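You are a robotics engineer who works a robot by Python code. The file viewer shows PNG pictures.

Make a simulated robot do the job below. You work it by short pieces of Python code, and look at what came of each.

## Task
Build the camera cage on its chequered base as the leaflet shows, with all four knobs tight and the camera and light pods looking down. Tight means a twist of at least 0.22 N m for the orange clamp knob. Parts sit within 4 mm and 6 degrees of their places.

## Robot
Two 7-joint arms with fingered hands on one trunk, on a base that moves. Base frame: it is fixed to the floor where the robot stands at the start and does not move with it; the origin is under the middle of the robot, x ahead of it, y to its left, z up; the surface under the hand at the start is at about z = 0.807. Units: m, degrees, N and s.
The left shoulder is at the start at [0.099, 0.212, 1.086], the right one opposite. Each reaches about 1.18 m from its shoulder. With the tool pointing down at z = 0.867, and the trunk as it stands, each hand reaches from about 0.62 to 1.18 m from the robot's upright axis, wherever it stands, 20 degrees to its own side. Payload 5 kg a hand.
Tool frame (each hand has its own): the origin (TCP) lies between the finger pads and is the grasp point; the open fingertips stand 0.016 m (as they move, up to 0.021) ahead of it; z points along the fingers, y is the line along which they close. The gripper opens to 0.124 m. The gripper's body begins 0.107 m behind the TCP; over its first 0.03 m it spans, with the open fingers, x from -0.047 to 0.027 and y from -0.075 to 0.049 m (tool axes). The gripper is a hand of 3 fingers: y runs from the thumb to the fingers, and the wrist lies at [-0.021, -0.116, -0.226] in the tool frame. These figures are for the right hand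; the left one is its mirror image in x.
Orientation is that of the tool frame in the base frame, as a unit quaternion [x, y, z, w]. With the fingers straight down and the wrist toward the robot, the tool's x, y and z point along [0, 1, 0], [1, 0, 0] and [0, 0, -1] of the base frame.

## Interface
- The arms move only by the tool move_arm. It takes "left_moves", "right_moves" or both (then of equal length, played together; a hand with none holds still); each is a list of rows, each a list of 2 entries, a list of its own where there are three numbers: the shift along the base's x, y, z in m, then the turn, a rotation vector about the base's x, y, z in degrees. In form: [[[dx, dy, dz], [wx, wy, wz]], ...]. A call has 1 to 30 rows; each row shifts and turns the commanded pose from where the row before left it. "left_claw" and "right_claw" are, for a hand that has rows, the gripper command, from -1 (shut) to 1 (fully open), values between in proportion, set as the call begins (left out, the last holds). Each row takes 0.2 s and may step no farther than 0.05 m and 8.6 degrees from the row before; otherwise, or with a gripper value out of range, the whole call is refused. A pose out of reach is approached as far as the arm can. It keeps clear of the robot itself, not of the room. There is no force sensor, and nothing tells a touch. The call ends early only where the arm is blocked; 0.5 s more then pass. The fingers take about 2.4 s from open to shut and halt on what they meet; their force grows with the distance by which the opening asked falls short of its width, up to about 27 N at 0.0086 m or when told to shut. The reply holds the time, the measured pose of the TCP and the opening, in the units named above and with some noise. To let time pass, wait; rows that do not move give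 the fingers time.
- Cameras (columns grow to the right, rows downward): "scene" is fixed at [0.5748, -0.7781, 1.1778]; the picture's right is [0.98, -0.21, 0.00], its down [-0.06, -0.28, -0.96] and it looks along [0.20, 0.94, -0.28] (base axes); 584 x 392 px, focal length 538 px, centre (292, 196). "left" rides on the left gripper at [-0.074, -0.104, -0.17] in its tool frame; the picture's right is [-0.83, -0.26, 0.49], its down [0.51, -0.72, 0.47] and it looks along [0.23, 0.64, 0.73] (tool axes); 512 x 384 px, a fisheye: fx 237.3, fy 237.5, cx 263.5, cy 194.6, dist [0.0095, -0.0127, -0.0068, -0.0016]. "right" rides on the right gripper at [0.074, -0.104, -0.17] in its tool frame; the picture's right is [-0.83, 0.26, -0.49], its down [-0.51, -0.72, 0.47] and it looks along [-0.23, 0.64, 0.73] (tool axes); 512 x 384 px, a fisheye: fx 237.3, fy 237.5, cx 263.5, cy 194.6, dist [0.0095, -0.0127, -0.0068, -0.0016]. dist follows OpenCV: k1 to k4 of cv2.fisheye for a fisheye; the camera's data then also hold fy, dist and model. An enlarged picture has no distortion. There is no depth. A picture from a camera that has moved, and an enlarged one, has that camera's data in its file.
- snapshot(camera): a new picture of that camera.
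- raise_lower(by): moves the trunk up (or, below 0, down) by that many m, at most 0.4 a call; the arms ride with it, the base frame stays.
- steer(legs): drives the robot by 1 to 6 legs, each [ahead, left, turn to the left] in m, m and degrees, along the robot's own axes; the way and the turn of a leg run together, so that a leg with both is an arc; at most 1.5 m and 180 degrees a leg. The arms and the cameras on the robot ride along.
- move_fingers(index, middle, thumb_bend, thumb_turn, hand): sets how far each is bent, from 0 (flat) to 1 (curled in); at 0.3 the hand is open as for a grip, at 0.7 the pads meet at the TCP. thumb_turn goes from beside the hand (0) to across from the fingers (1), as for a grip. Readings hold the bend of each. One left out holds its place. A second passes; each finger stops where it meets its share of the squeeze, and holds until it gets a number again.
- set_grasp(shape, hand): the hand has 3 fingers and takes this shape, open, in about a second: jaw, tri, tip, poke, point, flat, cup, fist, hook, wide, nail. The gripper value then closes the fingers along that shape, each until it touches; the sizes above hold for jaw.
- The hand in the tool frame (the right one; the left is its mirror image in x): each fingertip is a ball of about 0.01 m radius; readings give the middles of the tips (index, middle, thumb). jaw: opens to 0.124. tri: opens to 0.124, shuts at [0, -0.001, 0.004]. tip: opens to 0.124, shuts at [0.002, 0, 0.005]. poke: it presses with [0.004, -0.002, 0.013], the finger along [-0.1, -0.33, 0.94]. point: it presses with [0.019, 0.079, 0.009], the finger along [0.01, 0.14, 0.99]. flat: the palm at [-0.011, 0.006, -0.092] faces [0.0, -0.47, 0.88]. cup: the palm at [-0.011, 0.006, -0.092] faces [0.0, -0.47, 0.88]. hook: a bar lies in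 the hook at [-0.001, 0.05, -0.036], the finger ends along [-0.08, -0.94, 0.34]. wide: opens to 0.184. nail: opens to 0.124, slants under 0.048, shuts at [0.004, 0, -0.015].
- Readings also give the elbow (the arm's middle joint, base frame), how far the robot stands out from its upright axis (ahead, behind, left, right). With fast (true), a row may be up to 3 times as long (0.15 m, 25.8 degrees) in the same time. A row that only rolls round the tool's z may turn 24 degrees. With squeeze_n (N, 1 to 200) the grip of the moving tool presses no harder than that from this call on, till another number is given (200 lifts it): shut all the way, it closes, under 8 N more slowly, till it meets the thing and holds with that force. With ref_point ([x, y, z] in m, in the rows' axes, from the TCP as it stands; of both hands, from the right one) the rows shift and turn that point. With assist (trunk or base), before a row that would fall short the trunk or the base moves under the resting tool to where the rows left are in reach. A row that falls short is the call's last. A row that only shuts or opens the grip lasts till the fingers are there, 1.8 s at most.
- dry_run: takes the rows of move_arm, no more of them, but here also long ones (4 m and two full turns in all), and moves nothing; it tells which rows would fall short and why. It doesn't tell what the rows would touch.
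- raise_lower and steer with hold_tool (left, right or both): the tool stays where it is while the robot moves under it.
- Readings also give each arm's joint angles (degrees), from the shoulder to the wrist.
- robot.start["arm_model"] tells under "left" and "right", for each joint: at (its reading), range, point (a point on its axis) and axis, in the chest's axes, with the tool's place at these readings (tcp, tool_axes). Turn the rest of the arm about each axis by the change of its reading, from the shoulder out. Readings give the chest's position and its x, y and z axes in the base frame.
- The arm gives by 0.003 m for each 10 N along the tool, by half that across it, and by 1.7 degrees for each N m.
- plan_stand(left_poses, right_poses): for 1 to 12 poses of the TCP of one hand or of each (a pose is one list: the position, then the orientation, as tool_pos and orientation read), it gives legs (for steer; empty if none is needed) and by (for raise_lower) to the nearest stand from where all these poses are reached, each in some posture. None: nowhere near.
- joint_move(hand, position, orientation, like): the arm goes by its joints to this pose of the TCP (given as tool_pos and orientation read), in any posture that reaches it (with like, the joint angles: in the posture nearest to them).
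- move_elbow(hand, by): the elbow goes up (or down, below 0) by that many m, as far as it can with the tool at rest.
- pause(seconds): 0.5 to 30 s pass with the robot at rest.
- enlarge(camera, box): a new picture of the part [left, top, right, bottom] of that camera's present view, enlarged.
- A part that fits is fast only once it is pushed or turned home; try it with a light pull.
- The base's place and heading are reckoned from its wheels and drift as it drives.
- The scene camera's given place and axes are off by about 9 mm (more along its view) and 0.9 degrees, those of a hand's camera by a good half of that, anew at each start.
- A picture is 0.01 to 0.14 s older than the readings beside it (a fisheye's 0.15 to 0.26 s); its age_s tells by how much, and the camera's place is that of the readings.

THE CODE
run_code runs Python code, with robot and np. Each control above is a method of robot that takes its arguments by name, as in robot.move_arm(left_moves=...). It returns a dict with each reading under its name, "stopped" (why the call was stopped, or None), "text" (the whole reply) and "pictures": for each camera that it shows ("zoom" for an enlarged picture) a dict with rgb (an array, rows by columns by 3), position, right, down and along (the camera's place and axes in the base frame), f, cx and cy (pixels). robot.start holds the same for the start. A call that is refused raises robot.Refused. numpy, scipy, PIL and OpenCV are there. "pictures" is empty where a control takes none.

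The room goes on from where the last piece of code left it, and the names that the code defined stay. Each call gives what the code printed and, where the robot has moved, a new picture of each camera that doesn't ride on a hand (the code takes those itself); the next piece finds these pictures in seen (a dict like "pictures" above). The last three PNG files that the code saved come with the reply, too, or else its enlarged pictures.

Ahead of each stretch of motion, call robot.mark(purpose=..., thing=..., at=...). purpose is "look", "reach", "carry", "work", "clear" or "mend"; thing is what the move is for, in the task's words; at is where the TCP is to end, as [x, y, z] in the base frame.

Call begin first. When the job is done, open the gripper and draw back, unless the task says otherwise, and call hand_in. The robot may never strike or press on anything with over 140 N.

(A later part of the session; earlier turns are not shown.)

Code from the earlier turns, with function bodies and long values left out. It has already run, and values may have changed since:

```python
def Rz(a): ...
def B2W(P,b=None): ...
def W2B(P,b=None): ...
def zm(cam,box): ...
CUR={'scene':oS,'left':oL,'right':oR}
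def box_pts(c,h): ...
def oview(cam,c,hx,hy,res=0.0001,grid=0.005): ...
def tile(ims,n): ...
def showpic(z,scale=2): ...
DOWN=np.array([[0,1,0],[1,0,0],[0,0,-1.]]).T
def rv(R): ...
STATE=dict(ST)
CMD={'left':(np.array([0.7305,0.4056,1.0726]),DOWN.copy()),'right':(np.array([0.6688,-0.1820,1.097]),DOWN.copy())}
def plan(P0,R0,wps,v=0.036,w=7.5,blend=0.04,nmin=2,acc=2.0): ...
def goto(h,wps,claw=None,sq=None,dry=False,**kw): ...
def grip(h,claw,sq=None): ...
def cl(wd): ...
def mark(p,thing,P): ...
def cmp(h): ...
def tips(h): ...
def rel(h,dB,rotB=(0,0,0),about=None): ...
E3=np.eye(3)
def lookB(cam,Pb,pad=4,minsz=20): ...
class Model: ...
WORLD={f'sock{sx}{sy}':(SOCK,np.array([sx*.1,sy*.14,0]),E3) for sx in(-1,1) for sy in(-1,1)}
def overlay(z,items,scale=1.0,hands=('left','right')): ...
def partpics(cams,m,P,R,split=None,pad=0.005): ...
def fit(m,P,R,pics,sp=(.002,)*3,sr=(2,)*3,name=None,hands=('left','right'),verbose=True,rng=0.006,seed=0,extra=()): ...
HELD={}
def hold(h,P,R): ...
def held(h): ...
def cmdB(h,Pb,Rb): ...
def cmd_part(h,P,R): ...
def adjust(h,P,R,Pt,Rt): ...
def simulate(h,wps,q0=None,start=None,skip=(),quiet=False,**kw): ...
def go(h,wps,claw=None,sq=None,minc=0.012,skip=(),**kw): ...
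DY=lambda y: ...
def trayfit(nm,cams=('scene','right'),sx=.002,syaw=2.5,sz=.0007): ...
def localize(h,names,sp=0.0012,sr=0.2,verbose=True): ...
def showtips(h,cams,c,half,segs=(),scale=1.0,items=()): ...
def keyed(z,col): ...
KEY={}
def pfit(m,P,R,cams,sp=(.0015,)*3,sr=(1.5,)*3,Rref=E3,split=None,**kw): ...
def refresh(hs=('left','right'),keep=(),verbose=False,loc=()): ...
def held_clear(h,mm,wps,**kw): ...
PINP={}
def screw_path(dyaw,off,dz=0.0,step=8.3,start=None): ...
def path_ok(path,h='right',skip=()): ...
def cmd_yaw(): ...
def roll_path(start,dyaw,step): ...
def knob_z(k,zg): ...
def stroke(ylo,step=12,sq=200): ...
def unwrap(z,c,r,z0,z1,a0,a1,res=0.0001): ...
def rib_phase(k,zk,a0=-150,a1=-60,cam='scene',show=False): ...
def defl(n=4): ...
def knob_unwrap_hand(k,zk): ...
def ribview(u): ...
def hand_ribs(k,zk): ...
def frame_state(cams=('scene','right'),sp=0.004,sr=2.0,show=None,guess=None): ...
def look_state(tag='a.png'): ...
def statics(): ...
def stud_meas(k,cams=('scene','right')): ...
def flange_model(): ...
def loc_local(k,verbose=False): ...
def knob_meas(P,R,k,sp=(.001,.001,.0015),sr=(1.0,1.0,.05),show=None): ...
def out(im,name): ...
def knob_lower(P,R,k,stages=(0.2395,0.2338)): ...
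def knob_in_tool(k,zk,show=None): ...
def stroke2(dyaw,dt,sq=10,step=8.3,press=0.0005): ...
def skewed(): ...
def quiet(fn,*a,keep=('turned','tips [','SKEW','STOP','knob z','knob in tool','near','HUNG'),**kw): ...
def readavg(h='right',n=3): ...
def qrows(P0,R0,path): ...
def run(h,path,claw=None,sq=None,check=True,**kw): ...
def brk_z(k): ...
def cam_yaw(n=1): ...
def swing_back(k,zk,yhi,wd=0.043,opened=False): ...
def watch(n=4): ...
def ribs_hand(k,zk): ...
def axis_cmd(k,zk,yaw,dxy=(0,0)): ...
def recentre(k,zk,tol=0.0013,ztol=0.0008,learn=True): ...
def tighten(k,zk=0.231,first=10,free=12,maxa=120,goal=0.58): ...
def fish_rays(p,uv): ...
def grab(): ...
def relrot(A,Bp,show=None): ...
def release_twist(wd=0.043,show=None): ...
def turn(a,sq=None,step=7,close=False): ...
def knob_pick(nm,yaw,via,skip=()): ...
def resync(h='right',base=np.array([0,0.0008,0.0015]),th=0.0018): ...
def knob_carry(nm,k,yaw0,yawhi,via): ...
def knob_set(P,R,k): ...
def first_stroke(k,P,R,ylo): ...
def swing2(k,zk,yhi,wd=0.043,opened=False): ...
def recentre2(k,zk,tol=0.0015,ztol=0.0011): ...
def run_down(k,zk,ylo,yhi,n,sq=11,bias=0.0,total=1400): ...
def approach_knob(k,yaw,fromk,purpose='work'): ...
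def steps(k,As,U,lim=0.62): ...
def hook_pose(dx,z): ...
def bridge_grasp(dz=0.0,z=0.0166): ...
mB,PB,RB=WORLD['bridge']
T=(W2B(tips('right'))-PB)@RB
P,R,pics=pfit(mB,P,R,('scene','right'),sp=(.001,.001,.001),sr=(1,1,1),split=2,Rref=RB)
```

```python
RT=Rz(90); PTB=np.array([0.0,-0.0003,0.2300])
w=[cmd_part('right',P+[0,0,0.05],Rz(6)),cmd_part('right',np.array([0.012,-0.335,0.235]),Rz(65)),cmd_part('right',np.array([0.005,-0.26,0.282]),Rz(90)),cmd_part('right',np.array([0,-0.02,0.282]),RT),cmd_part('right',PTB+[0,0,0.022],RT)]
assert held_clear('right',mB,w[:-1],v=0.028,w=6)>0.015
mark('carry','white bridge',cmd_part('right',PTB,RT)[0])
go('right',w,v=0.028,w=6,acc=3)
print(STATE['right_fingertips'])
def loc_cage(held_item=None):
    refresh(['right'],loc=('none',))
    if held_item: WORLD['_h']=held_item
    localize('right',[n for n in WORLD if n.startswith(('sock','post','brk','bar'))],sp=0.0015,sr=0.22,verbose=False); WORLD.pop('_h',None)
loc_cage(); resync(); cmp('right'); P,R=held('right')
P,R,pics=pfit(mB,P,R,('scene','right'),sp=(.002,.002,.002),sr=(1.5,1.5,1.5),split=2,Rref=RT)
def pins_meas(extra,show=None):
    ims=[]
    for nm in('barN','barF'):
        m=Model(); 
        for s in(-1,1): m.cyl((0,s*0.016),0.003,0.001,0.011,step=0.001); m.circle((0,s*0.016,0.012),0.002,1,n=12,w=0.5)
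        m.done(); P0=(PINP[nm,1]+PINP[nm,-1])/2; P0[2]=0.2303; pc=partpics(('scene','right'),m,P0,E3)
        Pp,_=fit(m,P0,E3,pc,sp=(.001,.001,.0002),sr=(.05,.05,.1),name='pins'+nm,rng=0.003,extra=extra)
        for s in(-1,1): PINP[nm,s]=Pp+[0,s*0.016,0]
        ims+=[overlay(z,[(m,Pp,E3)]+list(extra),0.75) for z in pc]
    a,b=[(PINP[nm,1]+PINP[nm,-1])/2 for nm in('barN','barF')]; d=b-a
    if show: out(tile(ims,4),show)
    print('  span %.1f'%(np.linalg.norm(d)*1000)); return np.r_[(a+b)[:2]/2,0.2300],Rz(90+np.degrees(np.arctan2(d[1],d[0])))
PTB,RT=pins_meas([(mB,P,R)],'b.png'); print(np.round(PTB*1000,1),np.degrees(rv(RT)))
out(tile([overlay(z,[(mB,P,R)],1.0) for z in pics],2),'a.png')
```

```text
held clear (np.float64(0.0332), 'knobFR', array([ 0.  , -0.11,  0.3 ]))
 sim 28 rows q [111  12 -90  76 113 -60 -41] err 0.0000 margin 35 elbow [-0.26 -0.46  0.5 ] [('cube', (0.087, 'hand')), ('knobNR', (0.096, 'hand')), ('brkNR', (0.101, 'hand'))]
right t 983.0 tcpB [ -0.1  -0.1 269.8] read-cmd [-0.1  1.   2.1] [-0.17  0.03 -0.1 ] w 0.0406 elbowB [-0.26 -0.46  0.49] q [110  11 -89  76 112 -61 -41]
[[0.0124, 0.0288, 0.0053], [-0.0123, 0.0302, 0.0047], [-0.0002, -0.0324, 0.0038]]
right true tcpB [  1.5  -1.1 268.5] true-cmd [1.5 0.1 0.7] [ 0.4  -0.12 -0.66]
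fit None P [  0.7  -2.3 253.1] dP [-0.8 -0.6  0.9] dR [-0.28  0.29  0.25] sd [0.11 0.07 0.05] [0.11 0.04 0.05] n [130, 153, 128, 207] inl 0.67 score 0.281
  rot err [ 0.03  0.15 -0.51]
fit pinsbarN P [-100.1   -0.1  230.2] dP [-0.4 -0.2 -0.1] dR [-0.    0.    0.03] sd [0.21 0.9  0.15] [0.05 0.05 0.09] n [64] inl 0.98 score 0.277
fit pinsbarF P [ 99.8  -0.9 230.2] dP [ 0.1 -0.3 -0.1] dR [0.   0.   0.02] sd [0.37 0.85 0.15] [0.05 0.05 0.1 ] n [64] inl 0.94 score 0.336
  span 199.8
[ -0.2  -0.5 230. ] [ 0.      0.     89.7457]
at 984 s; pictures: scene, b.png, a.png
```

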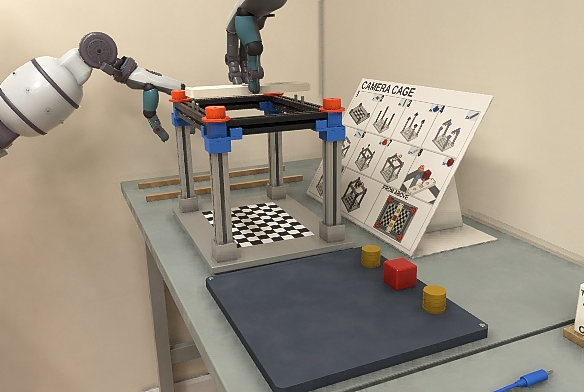

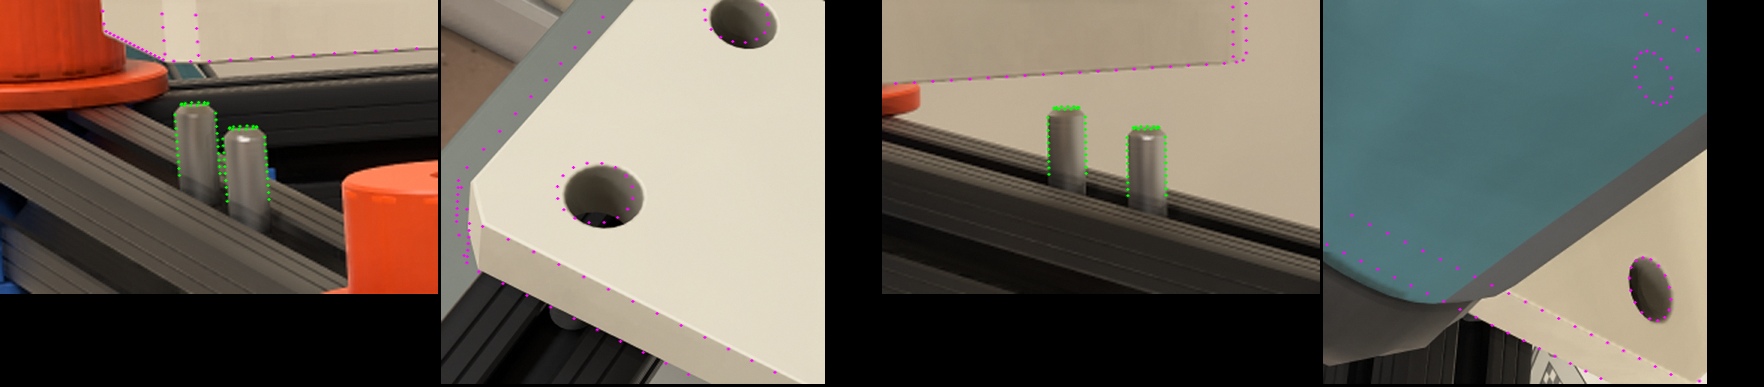

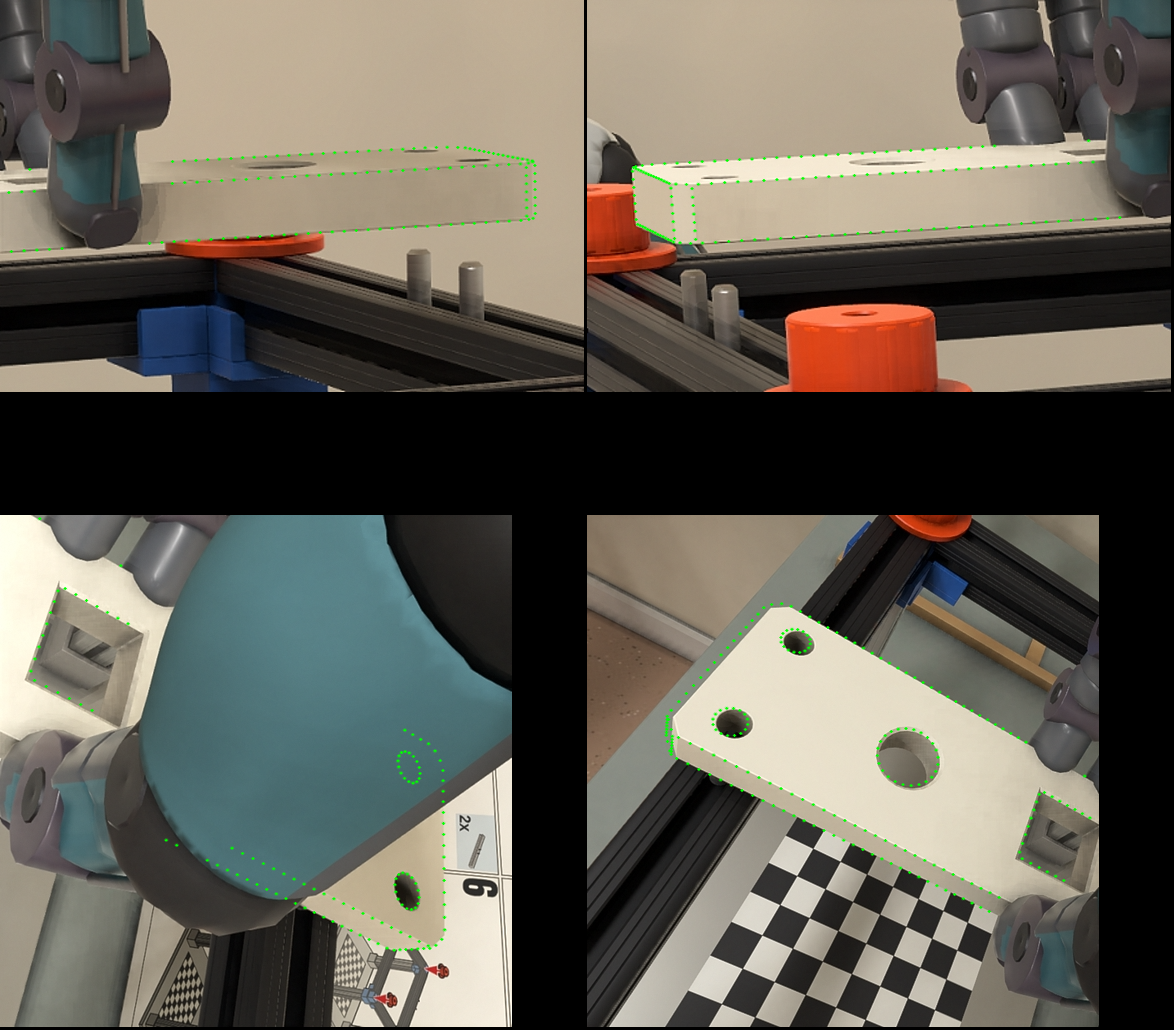

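```python
import inspect
loc_cage(held_item=(mB,P,R)); cmp('right')
P,R,pics=pfit(mB,P,R,('scene','right'),split=2,Rref=RT)
PTB,RT=pins_meas([(mB,P,R)],show='pins.png')
print(PTB*1000,np.degrees(rv(RT)),{k:np.round(v*1000,1) for k,v in PINP.items()})
out(tile([overlay(z,[(mB,P,R)],1.0) for z in pics],2),'br.png')
from PIL import Image
Image.fromarray(CUR['right']['pic']['rgb']).resize((1024,768)).save('r.png')
```

```text
right true tcpB [  1.5  -1.  268.5] true-cmd [1.5 0.1 0.7] [ 0.4  -0.08 -0.65]
fit None P [  0.8  -2.3 253.1] dP [0. 0. 0.] dR [ 0.   -0.01 -0.03] sd [0.11 0.07 0.05] [0.11 0.04 0.05] n [130, 153, 129, 207] inl 0.68 score 0.285
  rot err [ 0.03  0.15 -0.29]
fit pinsbarN P [-100.1   -0.3  230.2] dP [-0.1 -0.2 -0.1] dR [-0.    0.    0.03] sd [0.21 0.89 0.15] [0.05 0.05 0.09] n [64] inl 0.94 score 0.280
fit pinsbarF P [ 99.7  -1.1 230.2] dP [-0.1 -0.2 -0.1] dR [-0.   -0.    0.02] sd [0.37 0.85 0.15] [0.05 0.05 0.1 ] n [64] inl 0.97 score 0.339
  span 199.8
[ -0.2262  -0.6886 230.    ] [ 0.      0.     89.7502] {('barN', -1): array([-100.1,  -16.3,  230.2]), ('barN', 1): array([-100.1,   15.7,  230.2]), ('barF', -1): array([ 99.7, -17.1, 230.2]), ('barF', 1): array([ 99.7,  14.9, 230.2])}
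at 984 s; pictures: pins.png, br.png, r.png
```

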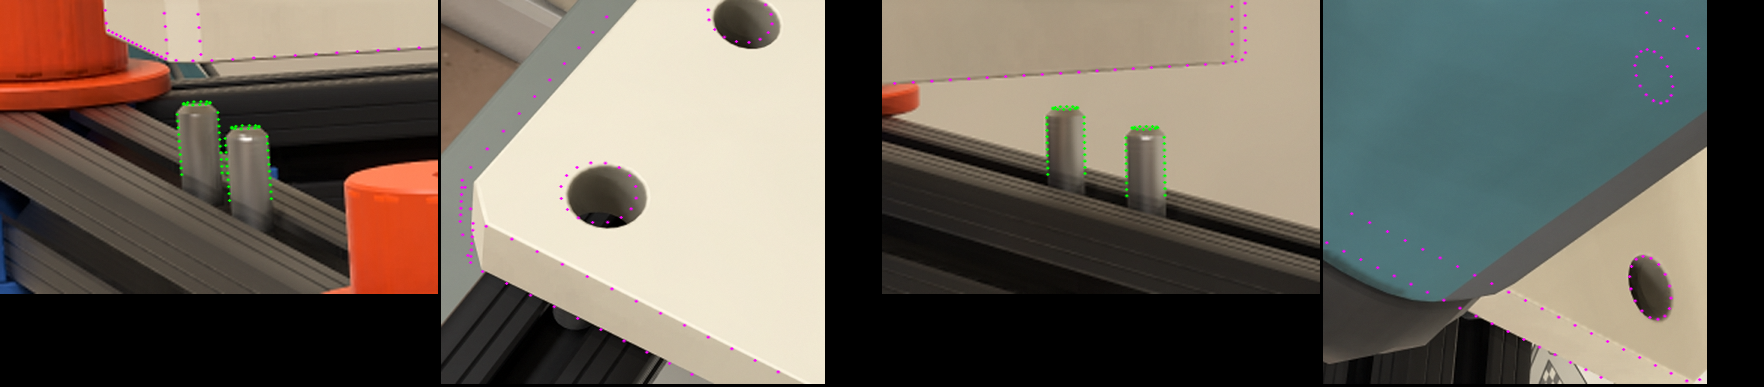

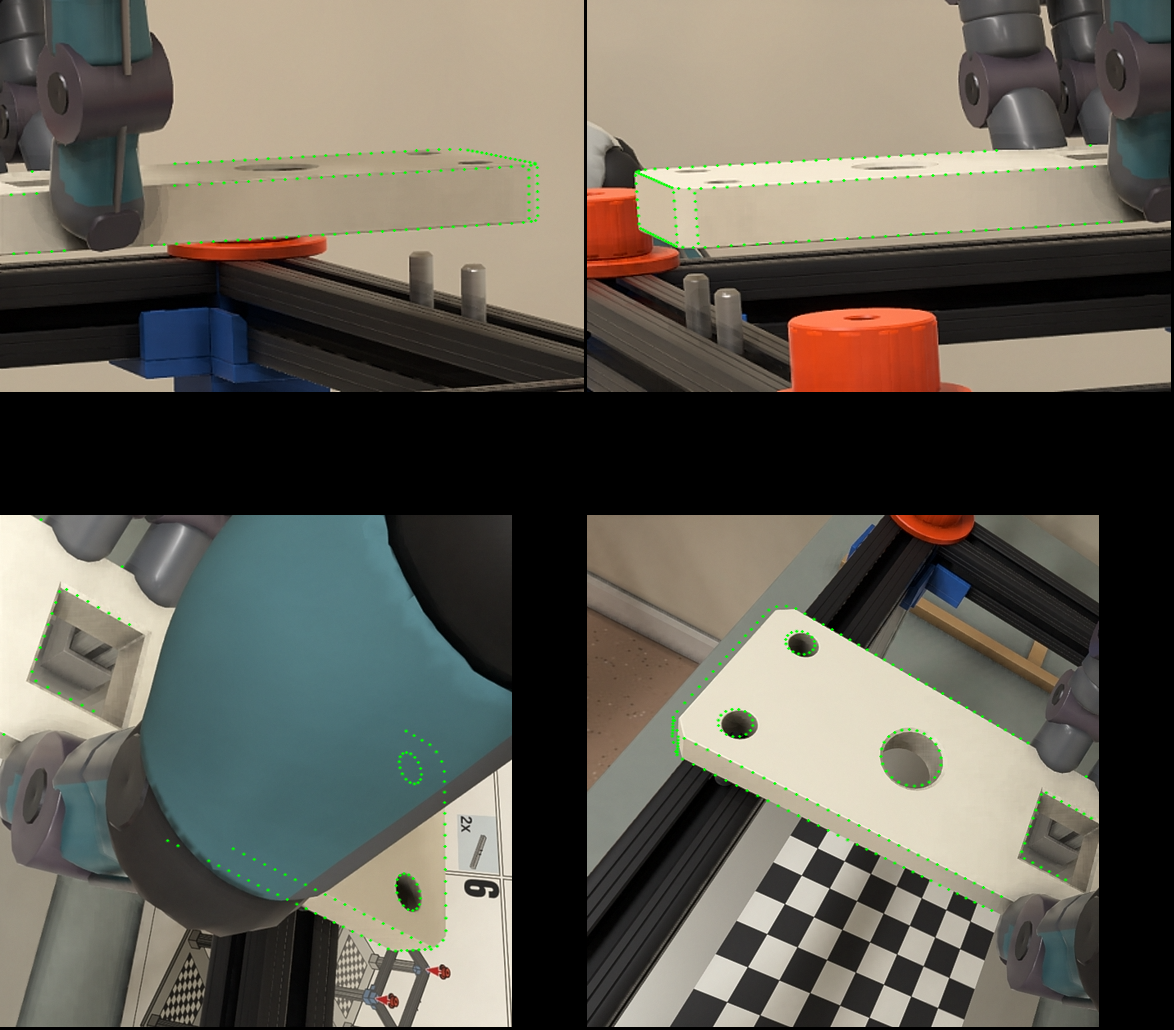

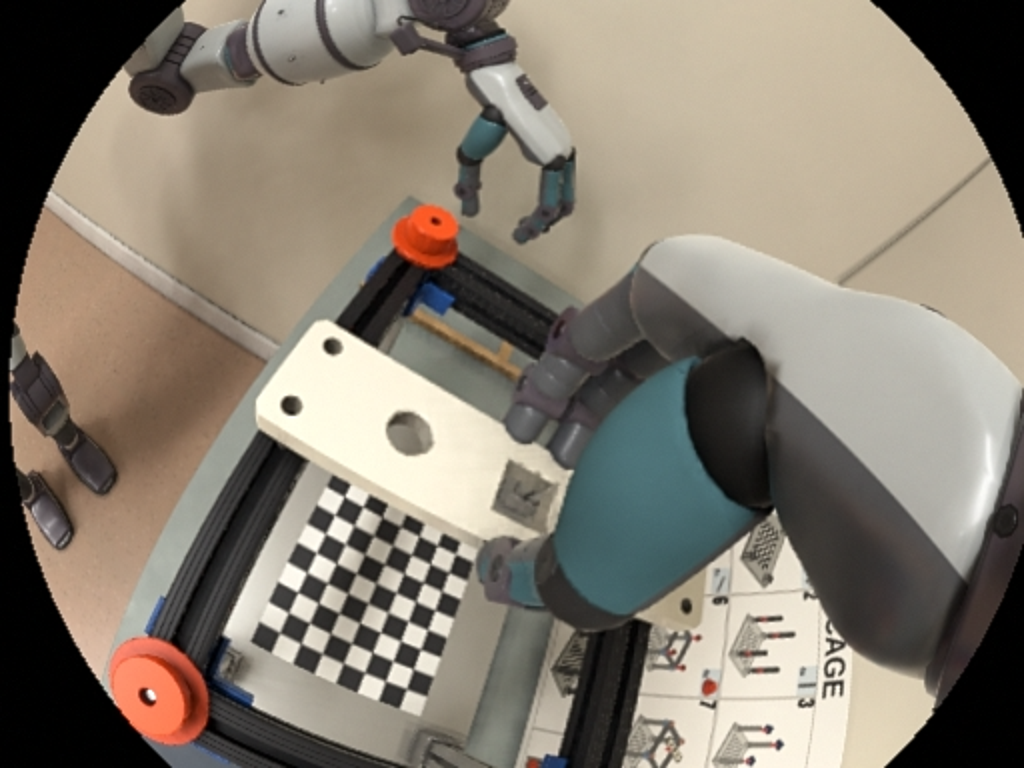

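```python
Ps,Rs,_=pfit(mB,P,R,('scene',),split=2,Rref=RT,sp=(.003,)*3)
refresh(['right'],loc=('none',)); print('corners',len(CUR['right']['idx'])); cmp('right')
Ph,Rh,ph=pfit(mB,P,R,('right',),split=2,Rref=RT,sp=(.003,)*3)
out(tile([overlay(z,[(mB,Ph,Rh)],1.3) for z in ph],2),'br.png')
```

```text
fit None P [  0.4  -2.2 253.2] dP [-0.4  0.1  0. ] dR [0.   0.04 0.55] sd [0.5  1.66 0.18] [0.12 0.05 0.38] n [130, 153] inl 0.87 score 0.349
  rot err [0.03 0.18 0.26]
corners 45
right true tcpB [  0.3   0.4 269.1] true-cmd [0.3 1.6 1.3] [-0.12 -0.07 -0.12]
fit None P [  0.5  -0.5 252.5] dP [-0.3  1.8 -0.6] dR [-0.49 -0.11  0.46] sd [0.11 0.15 0.21] [0.37 0.18 0.09] n [127, 205] inl 0.75 score 0.346
  rot err [-0.46  0.04  0.16]
at 984 s; pictures: br.png
```

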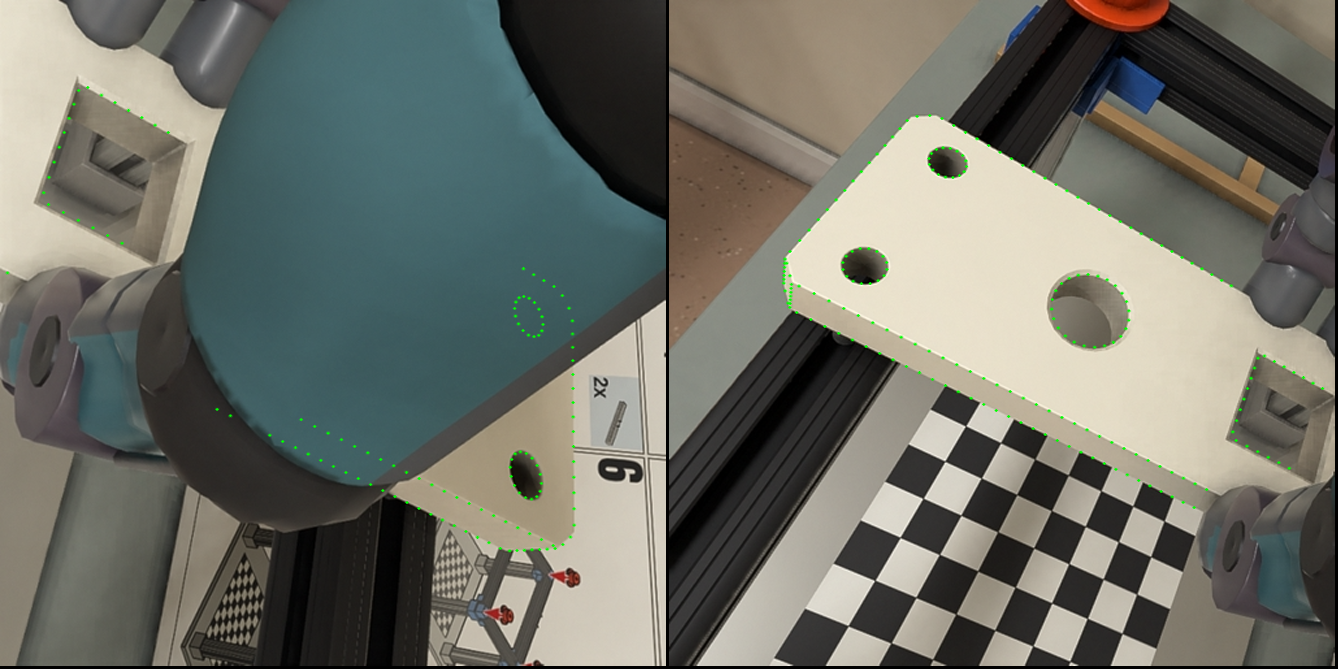

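```python
P,R,pics=pfit(mB,Ph,Rh,('scene','right'),split=2,Rref=RT)
WORLD['_h']=(mB,P,R)
ims=[]
for nm in('knobNR','knobNL'):
    mm,P0,R0=WORLD[nm]; pc=[keyed(z,KEY[id(mm)]) for z in partpics(('right',),mm,P0,R0)]
    print(nm,np.round(P0*1000,1)); Pk,Rk=fit(mm,P0,R0,pc,sp=(.002,.002,.0002),sr=(.1,.1,.1),name=nm)
    ims+=[overlay(z,[(mm,P0,R0)],0.9) for z in partpics(('right',),mm,P0,R0)]
WORLD.pop('_h')
m=Model()
for s in(-1,1): m.cyl((0,s*0.016),0.003,0.001,0.011,step=0.001); m.circle((0,s*0.016,0.012),0.002,1,n=12,w=0.5)
m.done(); PINS=m
for nm in('barN','barF'):
    P0=(PINP[nm,1]+PINP[nm,-1])/2
    z=lookB('right',box_pts(PINP[nm,-1]+[0,0,0.005],[0.008,0.008,0.012]),2,12)
    ims.append(overlay(z,[(m,P0,E3),(mB,P,R)],0.9))
out(tile(ims,4),'br.png')
print({k:np.round(WORLD[k][1]*1000,1) for k in WORLD if k.startswith(('bar','brk'))})
```

```text
fit None P [  0.7  -0.6 252.9] dP [ 0.2 -0.1  0.4] dR [0.45 0.18 0.08] sd [0.08 0.07 0.05] [0.12 0.04 0.05] n [132, 151, 127, 205] inl 0.80 score 0.338
  rot err [-0.01  0.21  0.25]
knobNR [ -99.8 -140.   231. ]
fit knobNR P [-100.2 -139.6  231. ] dP [-0.4  0.5 -0. ] dR [ 0.01 -0.01  0.  ] sd [0.1  0.1  0.19] [0.1 0.1 0.1] n [134] inl 0.73 score 0.314
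knobNL [-99. 140. 231.]
fit knobNL P [-100.3  139.3  230.9] dP [-1.3 -0.6 -0.1] dR [-0.01 -0.01  0.  ] sd [0.08 0.26 0.19] [0.1 0.1 0.1] n [129] inl 0.88 score 0.381
{'brkFL': array([100.2, 139.7, 182.2]), 'brkFR': array([  99.5, -140.2,  182.2]), 'brkNL': array([-99. , 140. , 182.2]), 'brkNR': array([-100.2, -139.7,  182.2]), 'barR': array([   0. , -140. ,  217.3]), 'barL': array([  0. , 139.7, 217.3]), 'barF': array([ 99.6,  -1.1, 217.4]), 'barN': array([-99. ,   0.2, 217.3])}
at 984 s; pictures: br.png
```

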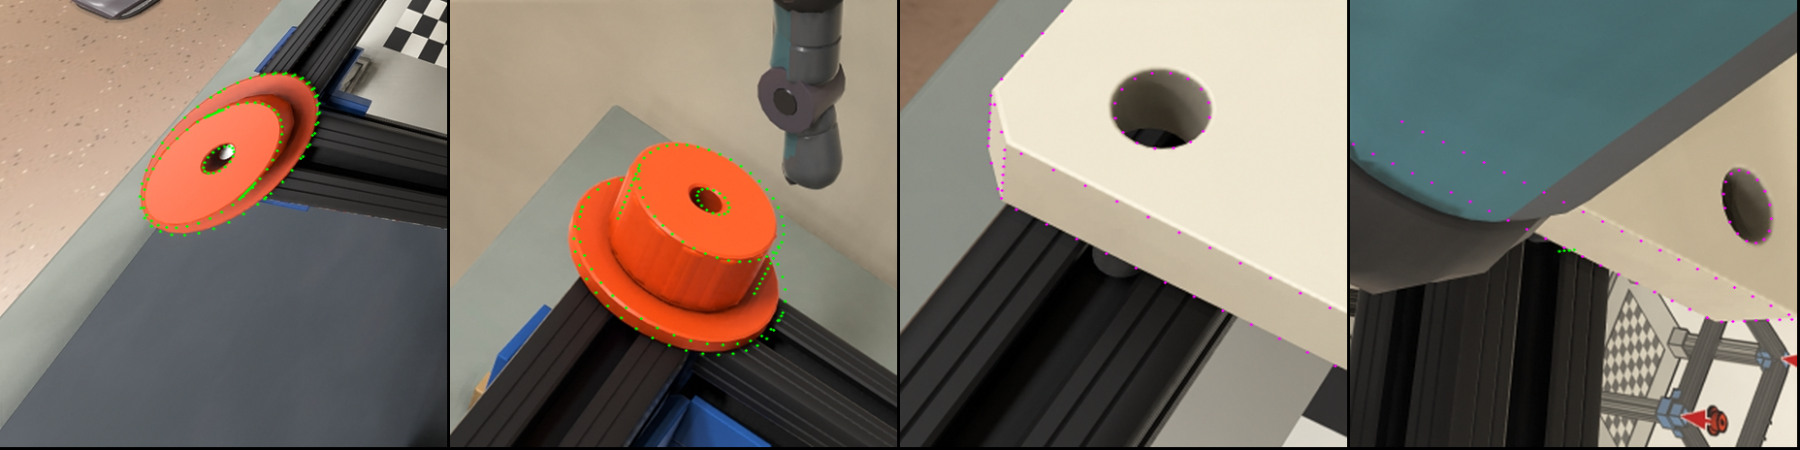

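```python
ims=[]
for nm in('barN','barF'):
    c=PINP[nm,-1].copy(); c[2]=0.230; print(c*1000)
    ims.append(oview('right',c,0.015,0.015,res=0.00004))
print([type(i) for i in ims])
ims=[np.clip((np.asarray(i)/255.)**0.5*255,0,255).astype(np.uint8) for i in ims]
out(tile(ims,2),'o.png')
```

```text
[-100.1406  -16.253   230.    ]
[ 99.6881 -17.1241 230.    ]
[<class 'numpy.ndarray'>, <class 'numpy.ndarray'>]
at 984 s; pictures: o.png
```

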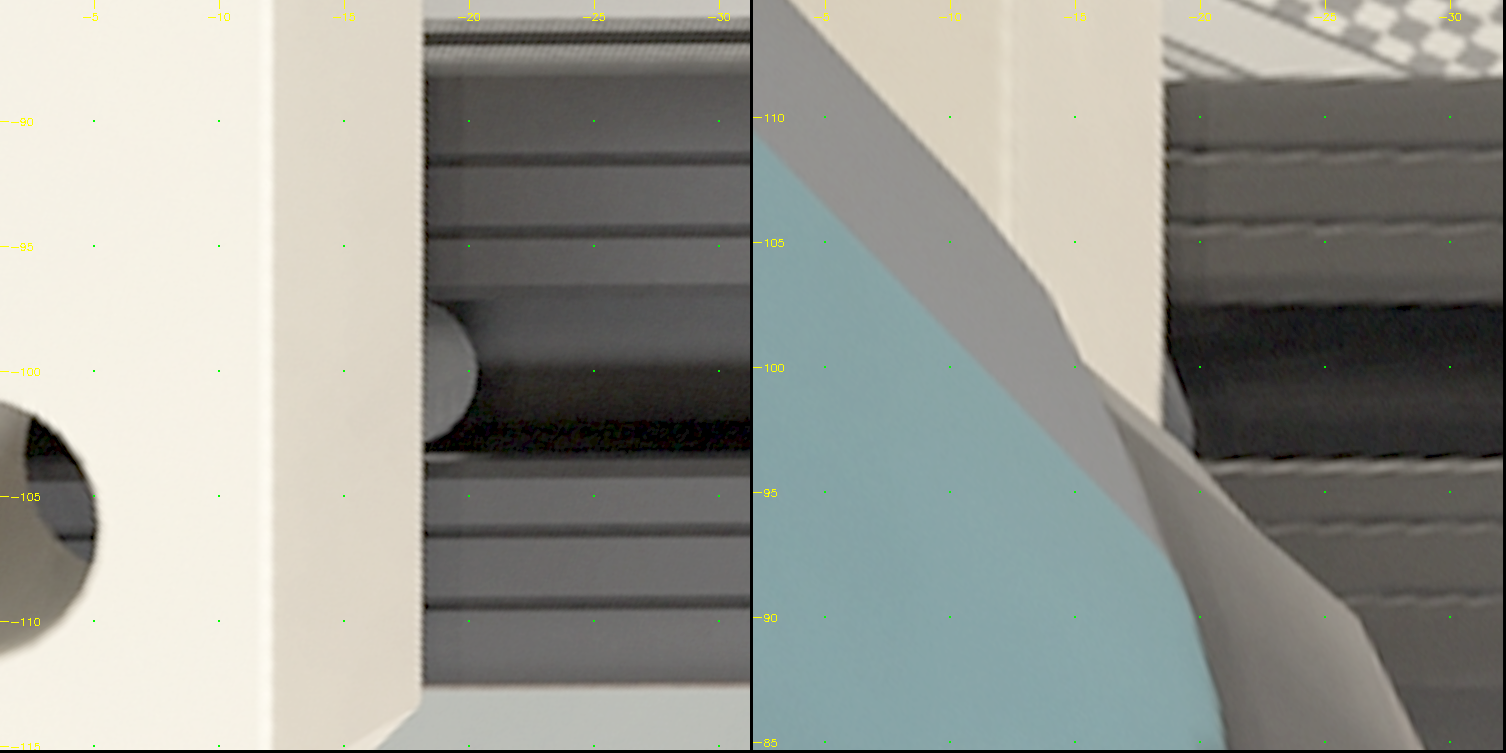

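```python
PTB=np.array([-0.00025,-0.00025,0.230]); RT=Rz(89.97)
hold('right',P,R)
Pc,Rc=adjust('right',P,R,PTB+[0.0001,0,0.0148],RT)
mark('carry','bridge',B2W(PTB+[0,0,0.016]))
goto('right',[(Pc,Rc)],v=0.005)
refresh(['right'],loc=('none',)); print('corners',len(CUR['right']['idx'])); cmp('right')
P,R=held('right')
P,R,pics=pfit(mB,P,R,('scene','right'),split=2,Rref=RT)
_=pins_meas([(mB,P,R)],show='pins.png'); print({k:np.round(v*1000,1) for k,v in PINP.items()})
ims=[]
for nm in('barN','barF'):
    c=PINP[nm,-1].copy(); c[2]=0.230; ims.append(oview('right',c,0.015,0.015,res=0.00005))
ims=[np.clip((np.asarray(i)/255.)**0.5*255,0,255).astype(np.uint8) for i in ims]
out(tile(ims,2),'o.png')
```

```text
right t 984.4 tcpB [  0.2   0.7 260.9] read-cmd [1.  1.5 1.3] [-0.01  0.33 -0.1 ] w 0.0406 elbowB [-0.27 -0.46  0.49] q [110  12 -90  76 112 -61 -41]
corners 56
right true tcpB [ -0.5   0.4 261.5] true-cmd [0.4 1.2 1.9] [-0.11  0.32 -0.04]
fit None P [ -0.4  -0.3 244.9] dP [-0.2  0.2 -0.4] dR [ 0.34 -0.28 -0.14] sd [0.08 0.07 0.05] [0.11 0.04 0.05] n [133, 153, 128, 206] inl 0.75 score 0.349
  rot err [ 0.31  0.13 -0.03]
fit pinsbarN P [-100.2   -0.4  230.3] dP [-0.  -0.1 -0. ] dR [0.   0.   0.03] sd [0.21 0.92 0.17] [0.05 0.05 0.1 ] n [50] inl 0.96 score 0.276
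fit pinsbarF P [ 99.6  -1.3 230.3] dP [-0.  -0.1 -0. ] dR [ 0.   -0.    0.02] sd [0.38 0.87 0.17] [0.05 0.05 0.1 ] n [49] inl 0.96 score 0.311
  span 199.8
{('barN', -1): array([-100.2,  -16.4,  230.3]), ('barN', 1): array([-100.2,   15.6,  230.3]), ('barF', -1): array([ 99.6, -17.3, 230.3]), ('barF', 1): array([ 99.6,  14.7, 230.3])}
at 985 s; pictures: scene, pins.png, o.png
```

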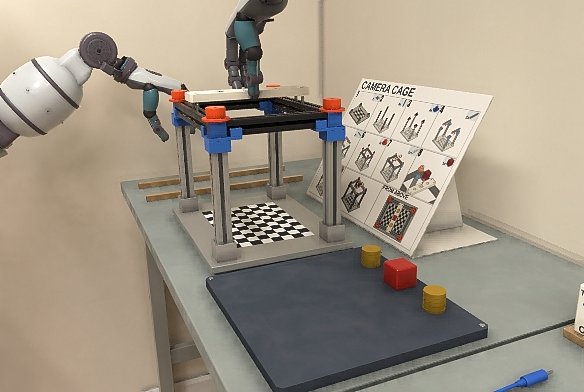

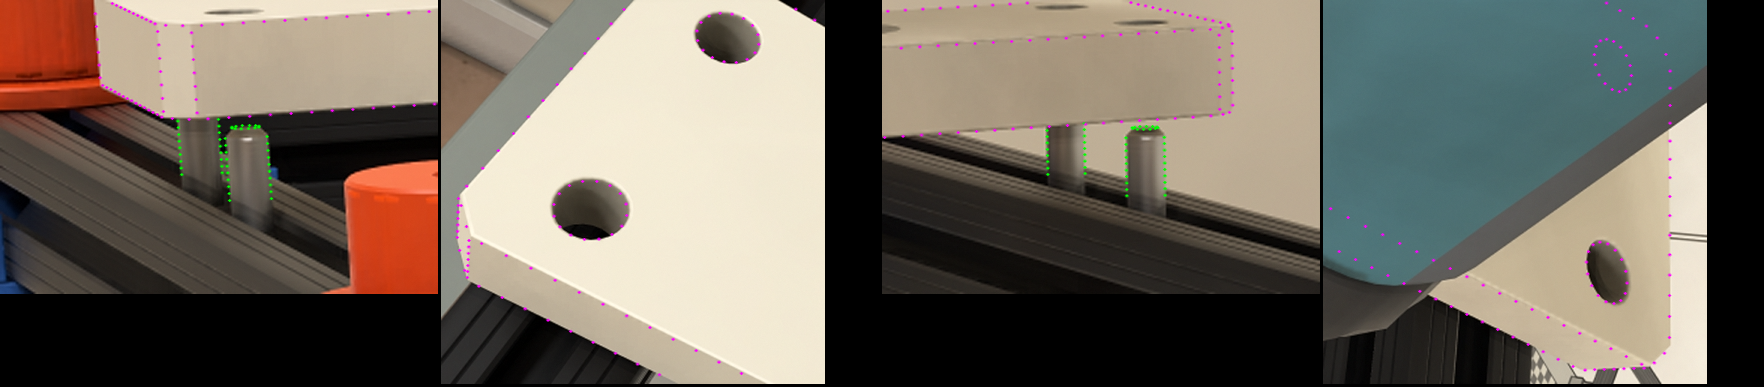

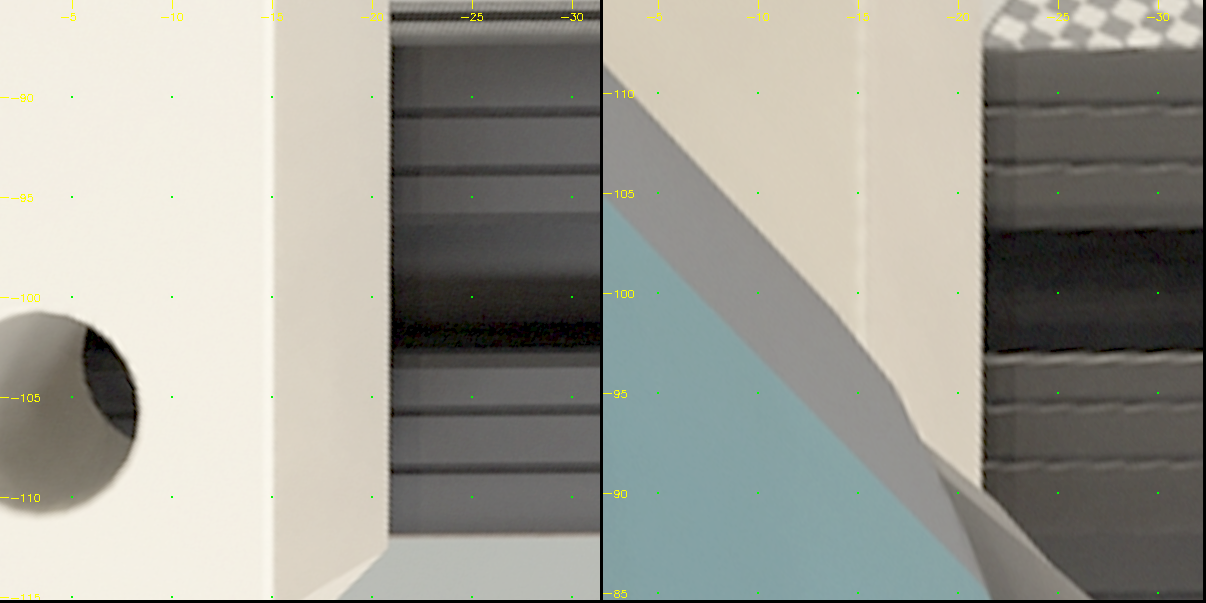

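```python
hold('right',P,R)
goto('right',[rel('right',[0.0001,0,-0.007])],v=0.003)
refresh(['right'],loc=('none',)); print('corners',len(CUR['right']['idx'])); cmp('right')
P,R=held('right')
P,R,pics=pfit(mB,P,R,('scene','right'),split=2,Rref=RT,sp=(.0015,.0015,.003))
out(tile([overlay(z,[(mB,P,R)],1.0) for z in pics],2),'br.png')
```

```text
right t 986.1 tcpB [ -0.3  -0.1 252.9] read-cmd [0.4 0.7 0.3] [-0.01  0.33  0.01] w 0.0406 elbowB [-0.27 -0.46  0.48] q [109  12 -90  76 111 -60 -41]
corners 44
right true tcpB [ -1.8   0.8 253. ] true-cmd [-1.1  1.6  0.4] [-0.23  0.08 -0.1 ]
fit None P [ -1.3  -0.2 236.5] dP [ 0.3 -0.1  0.1] dR [-0.1   0.2   0.23] sd [0.09 0.07 0.05] [0.12 0.04 0.05] n [133, 152, 127, 205] inl 0.63 score 0.328
  rot err [0.09 0.1  0.15]
at 987 s; pictures: scene, br.png
```

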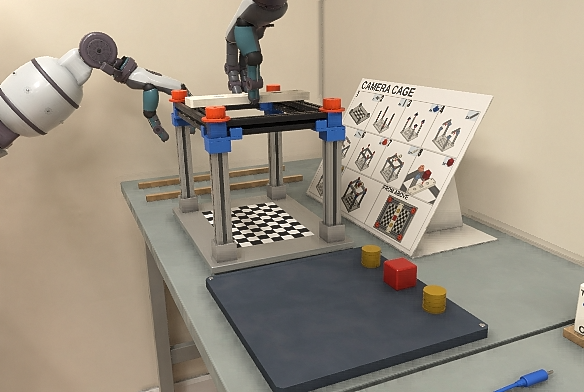

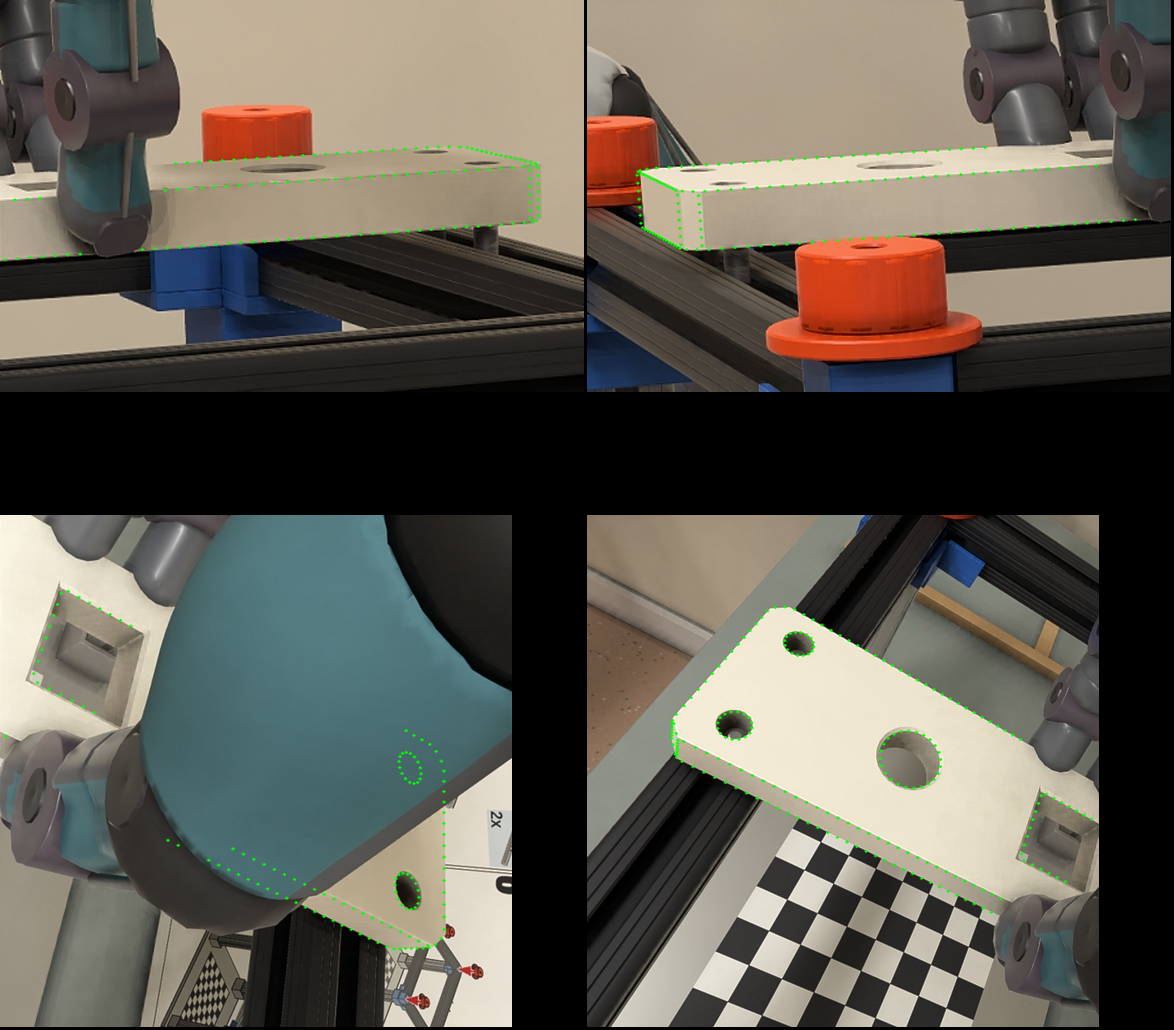

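```python
hold('right',P,R)
goto('right',[rel('right',[0.0007,0,-0.0085])],v=0.003)
refresh(['right'],loc=('none',)); print('corners',len(CUR['right']['idx'])); cmp('right')
P,R=held('right'); P[2]=max(P[2],0.230)
P,R,pics=pfit(mB,P,R,('scene','right'),split=2,Rref=RT,sp=(.0015,.0015,.003))
out(tile([overlay(z,[(mB,P,R)],1.0) for z in pics],2),'br.png')
```

```text
right t 987.8 tcpB [  1.8  -1.8 247.2] read-cmd [ 1.8 -0.9  3.1] [ 0.09  0.21 -0.1 ] w 0.0406 elbowB [-0.27 -0.46  0.48] q [109  12 -90  76 112 -60 -41]
corners 54
right true tcpB [ -2.2   0.3 246.3] true-cmd [-2.2  1.1  2.2] [ 0.   -0.14 -0.17]
fit None P [ -1.4  -0.8 230.5] dP [ 0.2 -0.2  0.5] dR [0.1  0.2  0.15] sd [0.08 0.07 0.05] [0.11 0.03 0.05] n [153, 209, 127, 205] inl 0.67 score 0.304
  rot err [0.42 0.07 0.23]
at 988 s; pictures: scene, br.png
```

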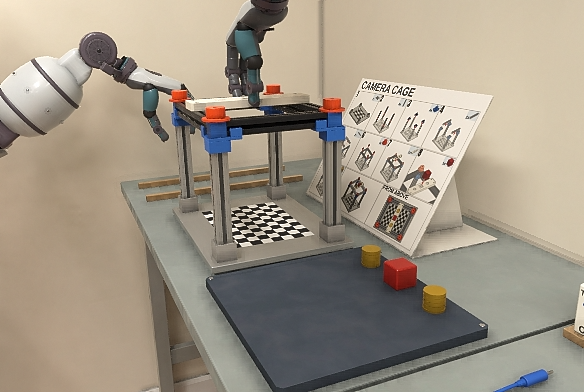

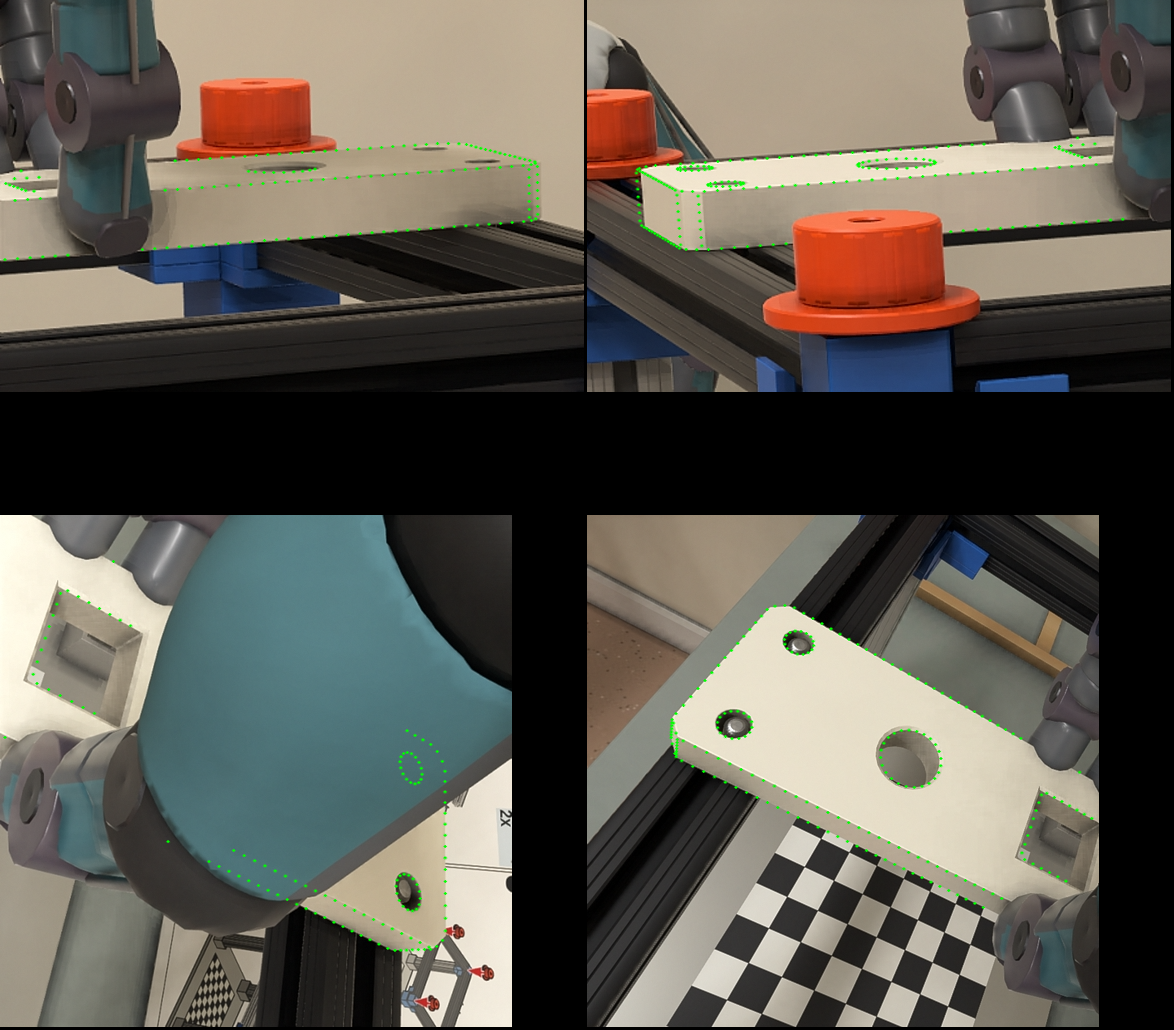

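```python
WORLD['bridge']=(mB,np.array([-0.001,-0.0005,0.2303]),Rz(90.1))
z1=zm('scene',[395,150,460,205]); z2=zm('scene',[365,180,435,250]); z3=zm('scene',[352,235,456,320])
out(tile([showpic(z,1.5) for z in(z1,z2)],2),'leaf.png'); out(showpic(z3,2.2),'tray.png')
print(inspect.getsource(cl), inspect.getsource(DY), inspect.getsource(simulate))
```

```text
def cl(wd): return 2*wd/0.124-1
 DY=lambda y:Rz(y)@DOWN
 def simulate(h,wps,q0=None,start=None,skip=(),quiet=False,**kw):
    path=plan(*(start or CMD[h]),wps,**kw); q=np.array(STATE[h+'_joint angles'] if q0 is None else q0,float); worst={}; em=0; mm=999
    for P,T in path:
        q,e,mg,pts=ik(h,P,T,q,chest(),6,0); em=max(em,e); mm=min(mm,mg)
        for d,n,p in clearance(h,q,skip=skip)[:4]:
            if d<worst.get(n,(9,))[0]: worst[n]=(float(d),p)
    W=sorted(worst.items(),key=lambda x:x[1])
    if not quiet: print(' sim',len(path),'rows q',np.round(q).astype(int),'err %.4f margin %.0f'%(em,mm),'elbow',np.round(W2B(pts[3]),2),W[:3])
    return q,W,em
at 988 s; pictures: leaf.png, tray.png
```

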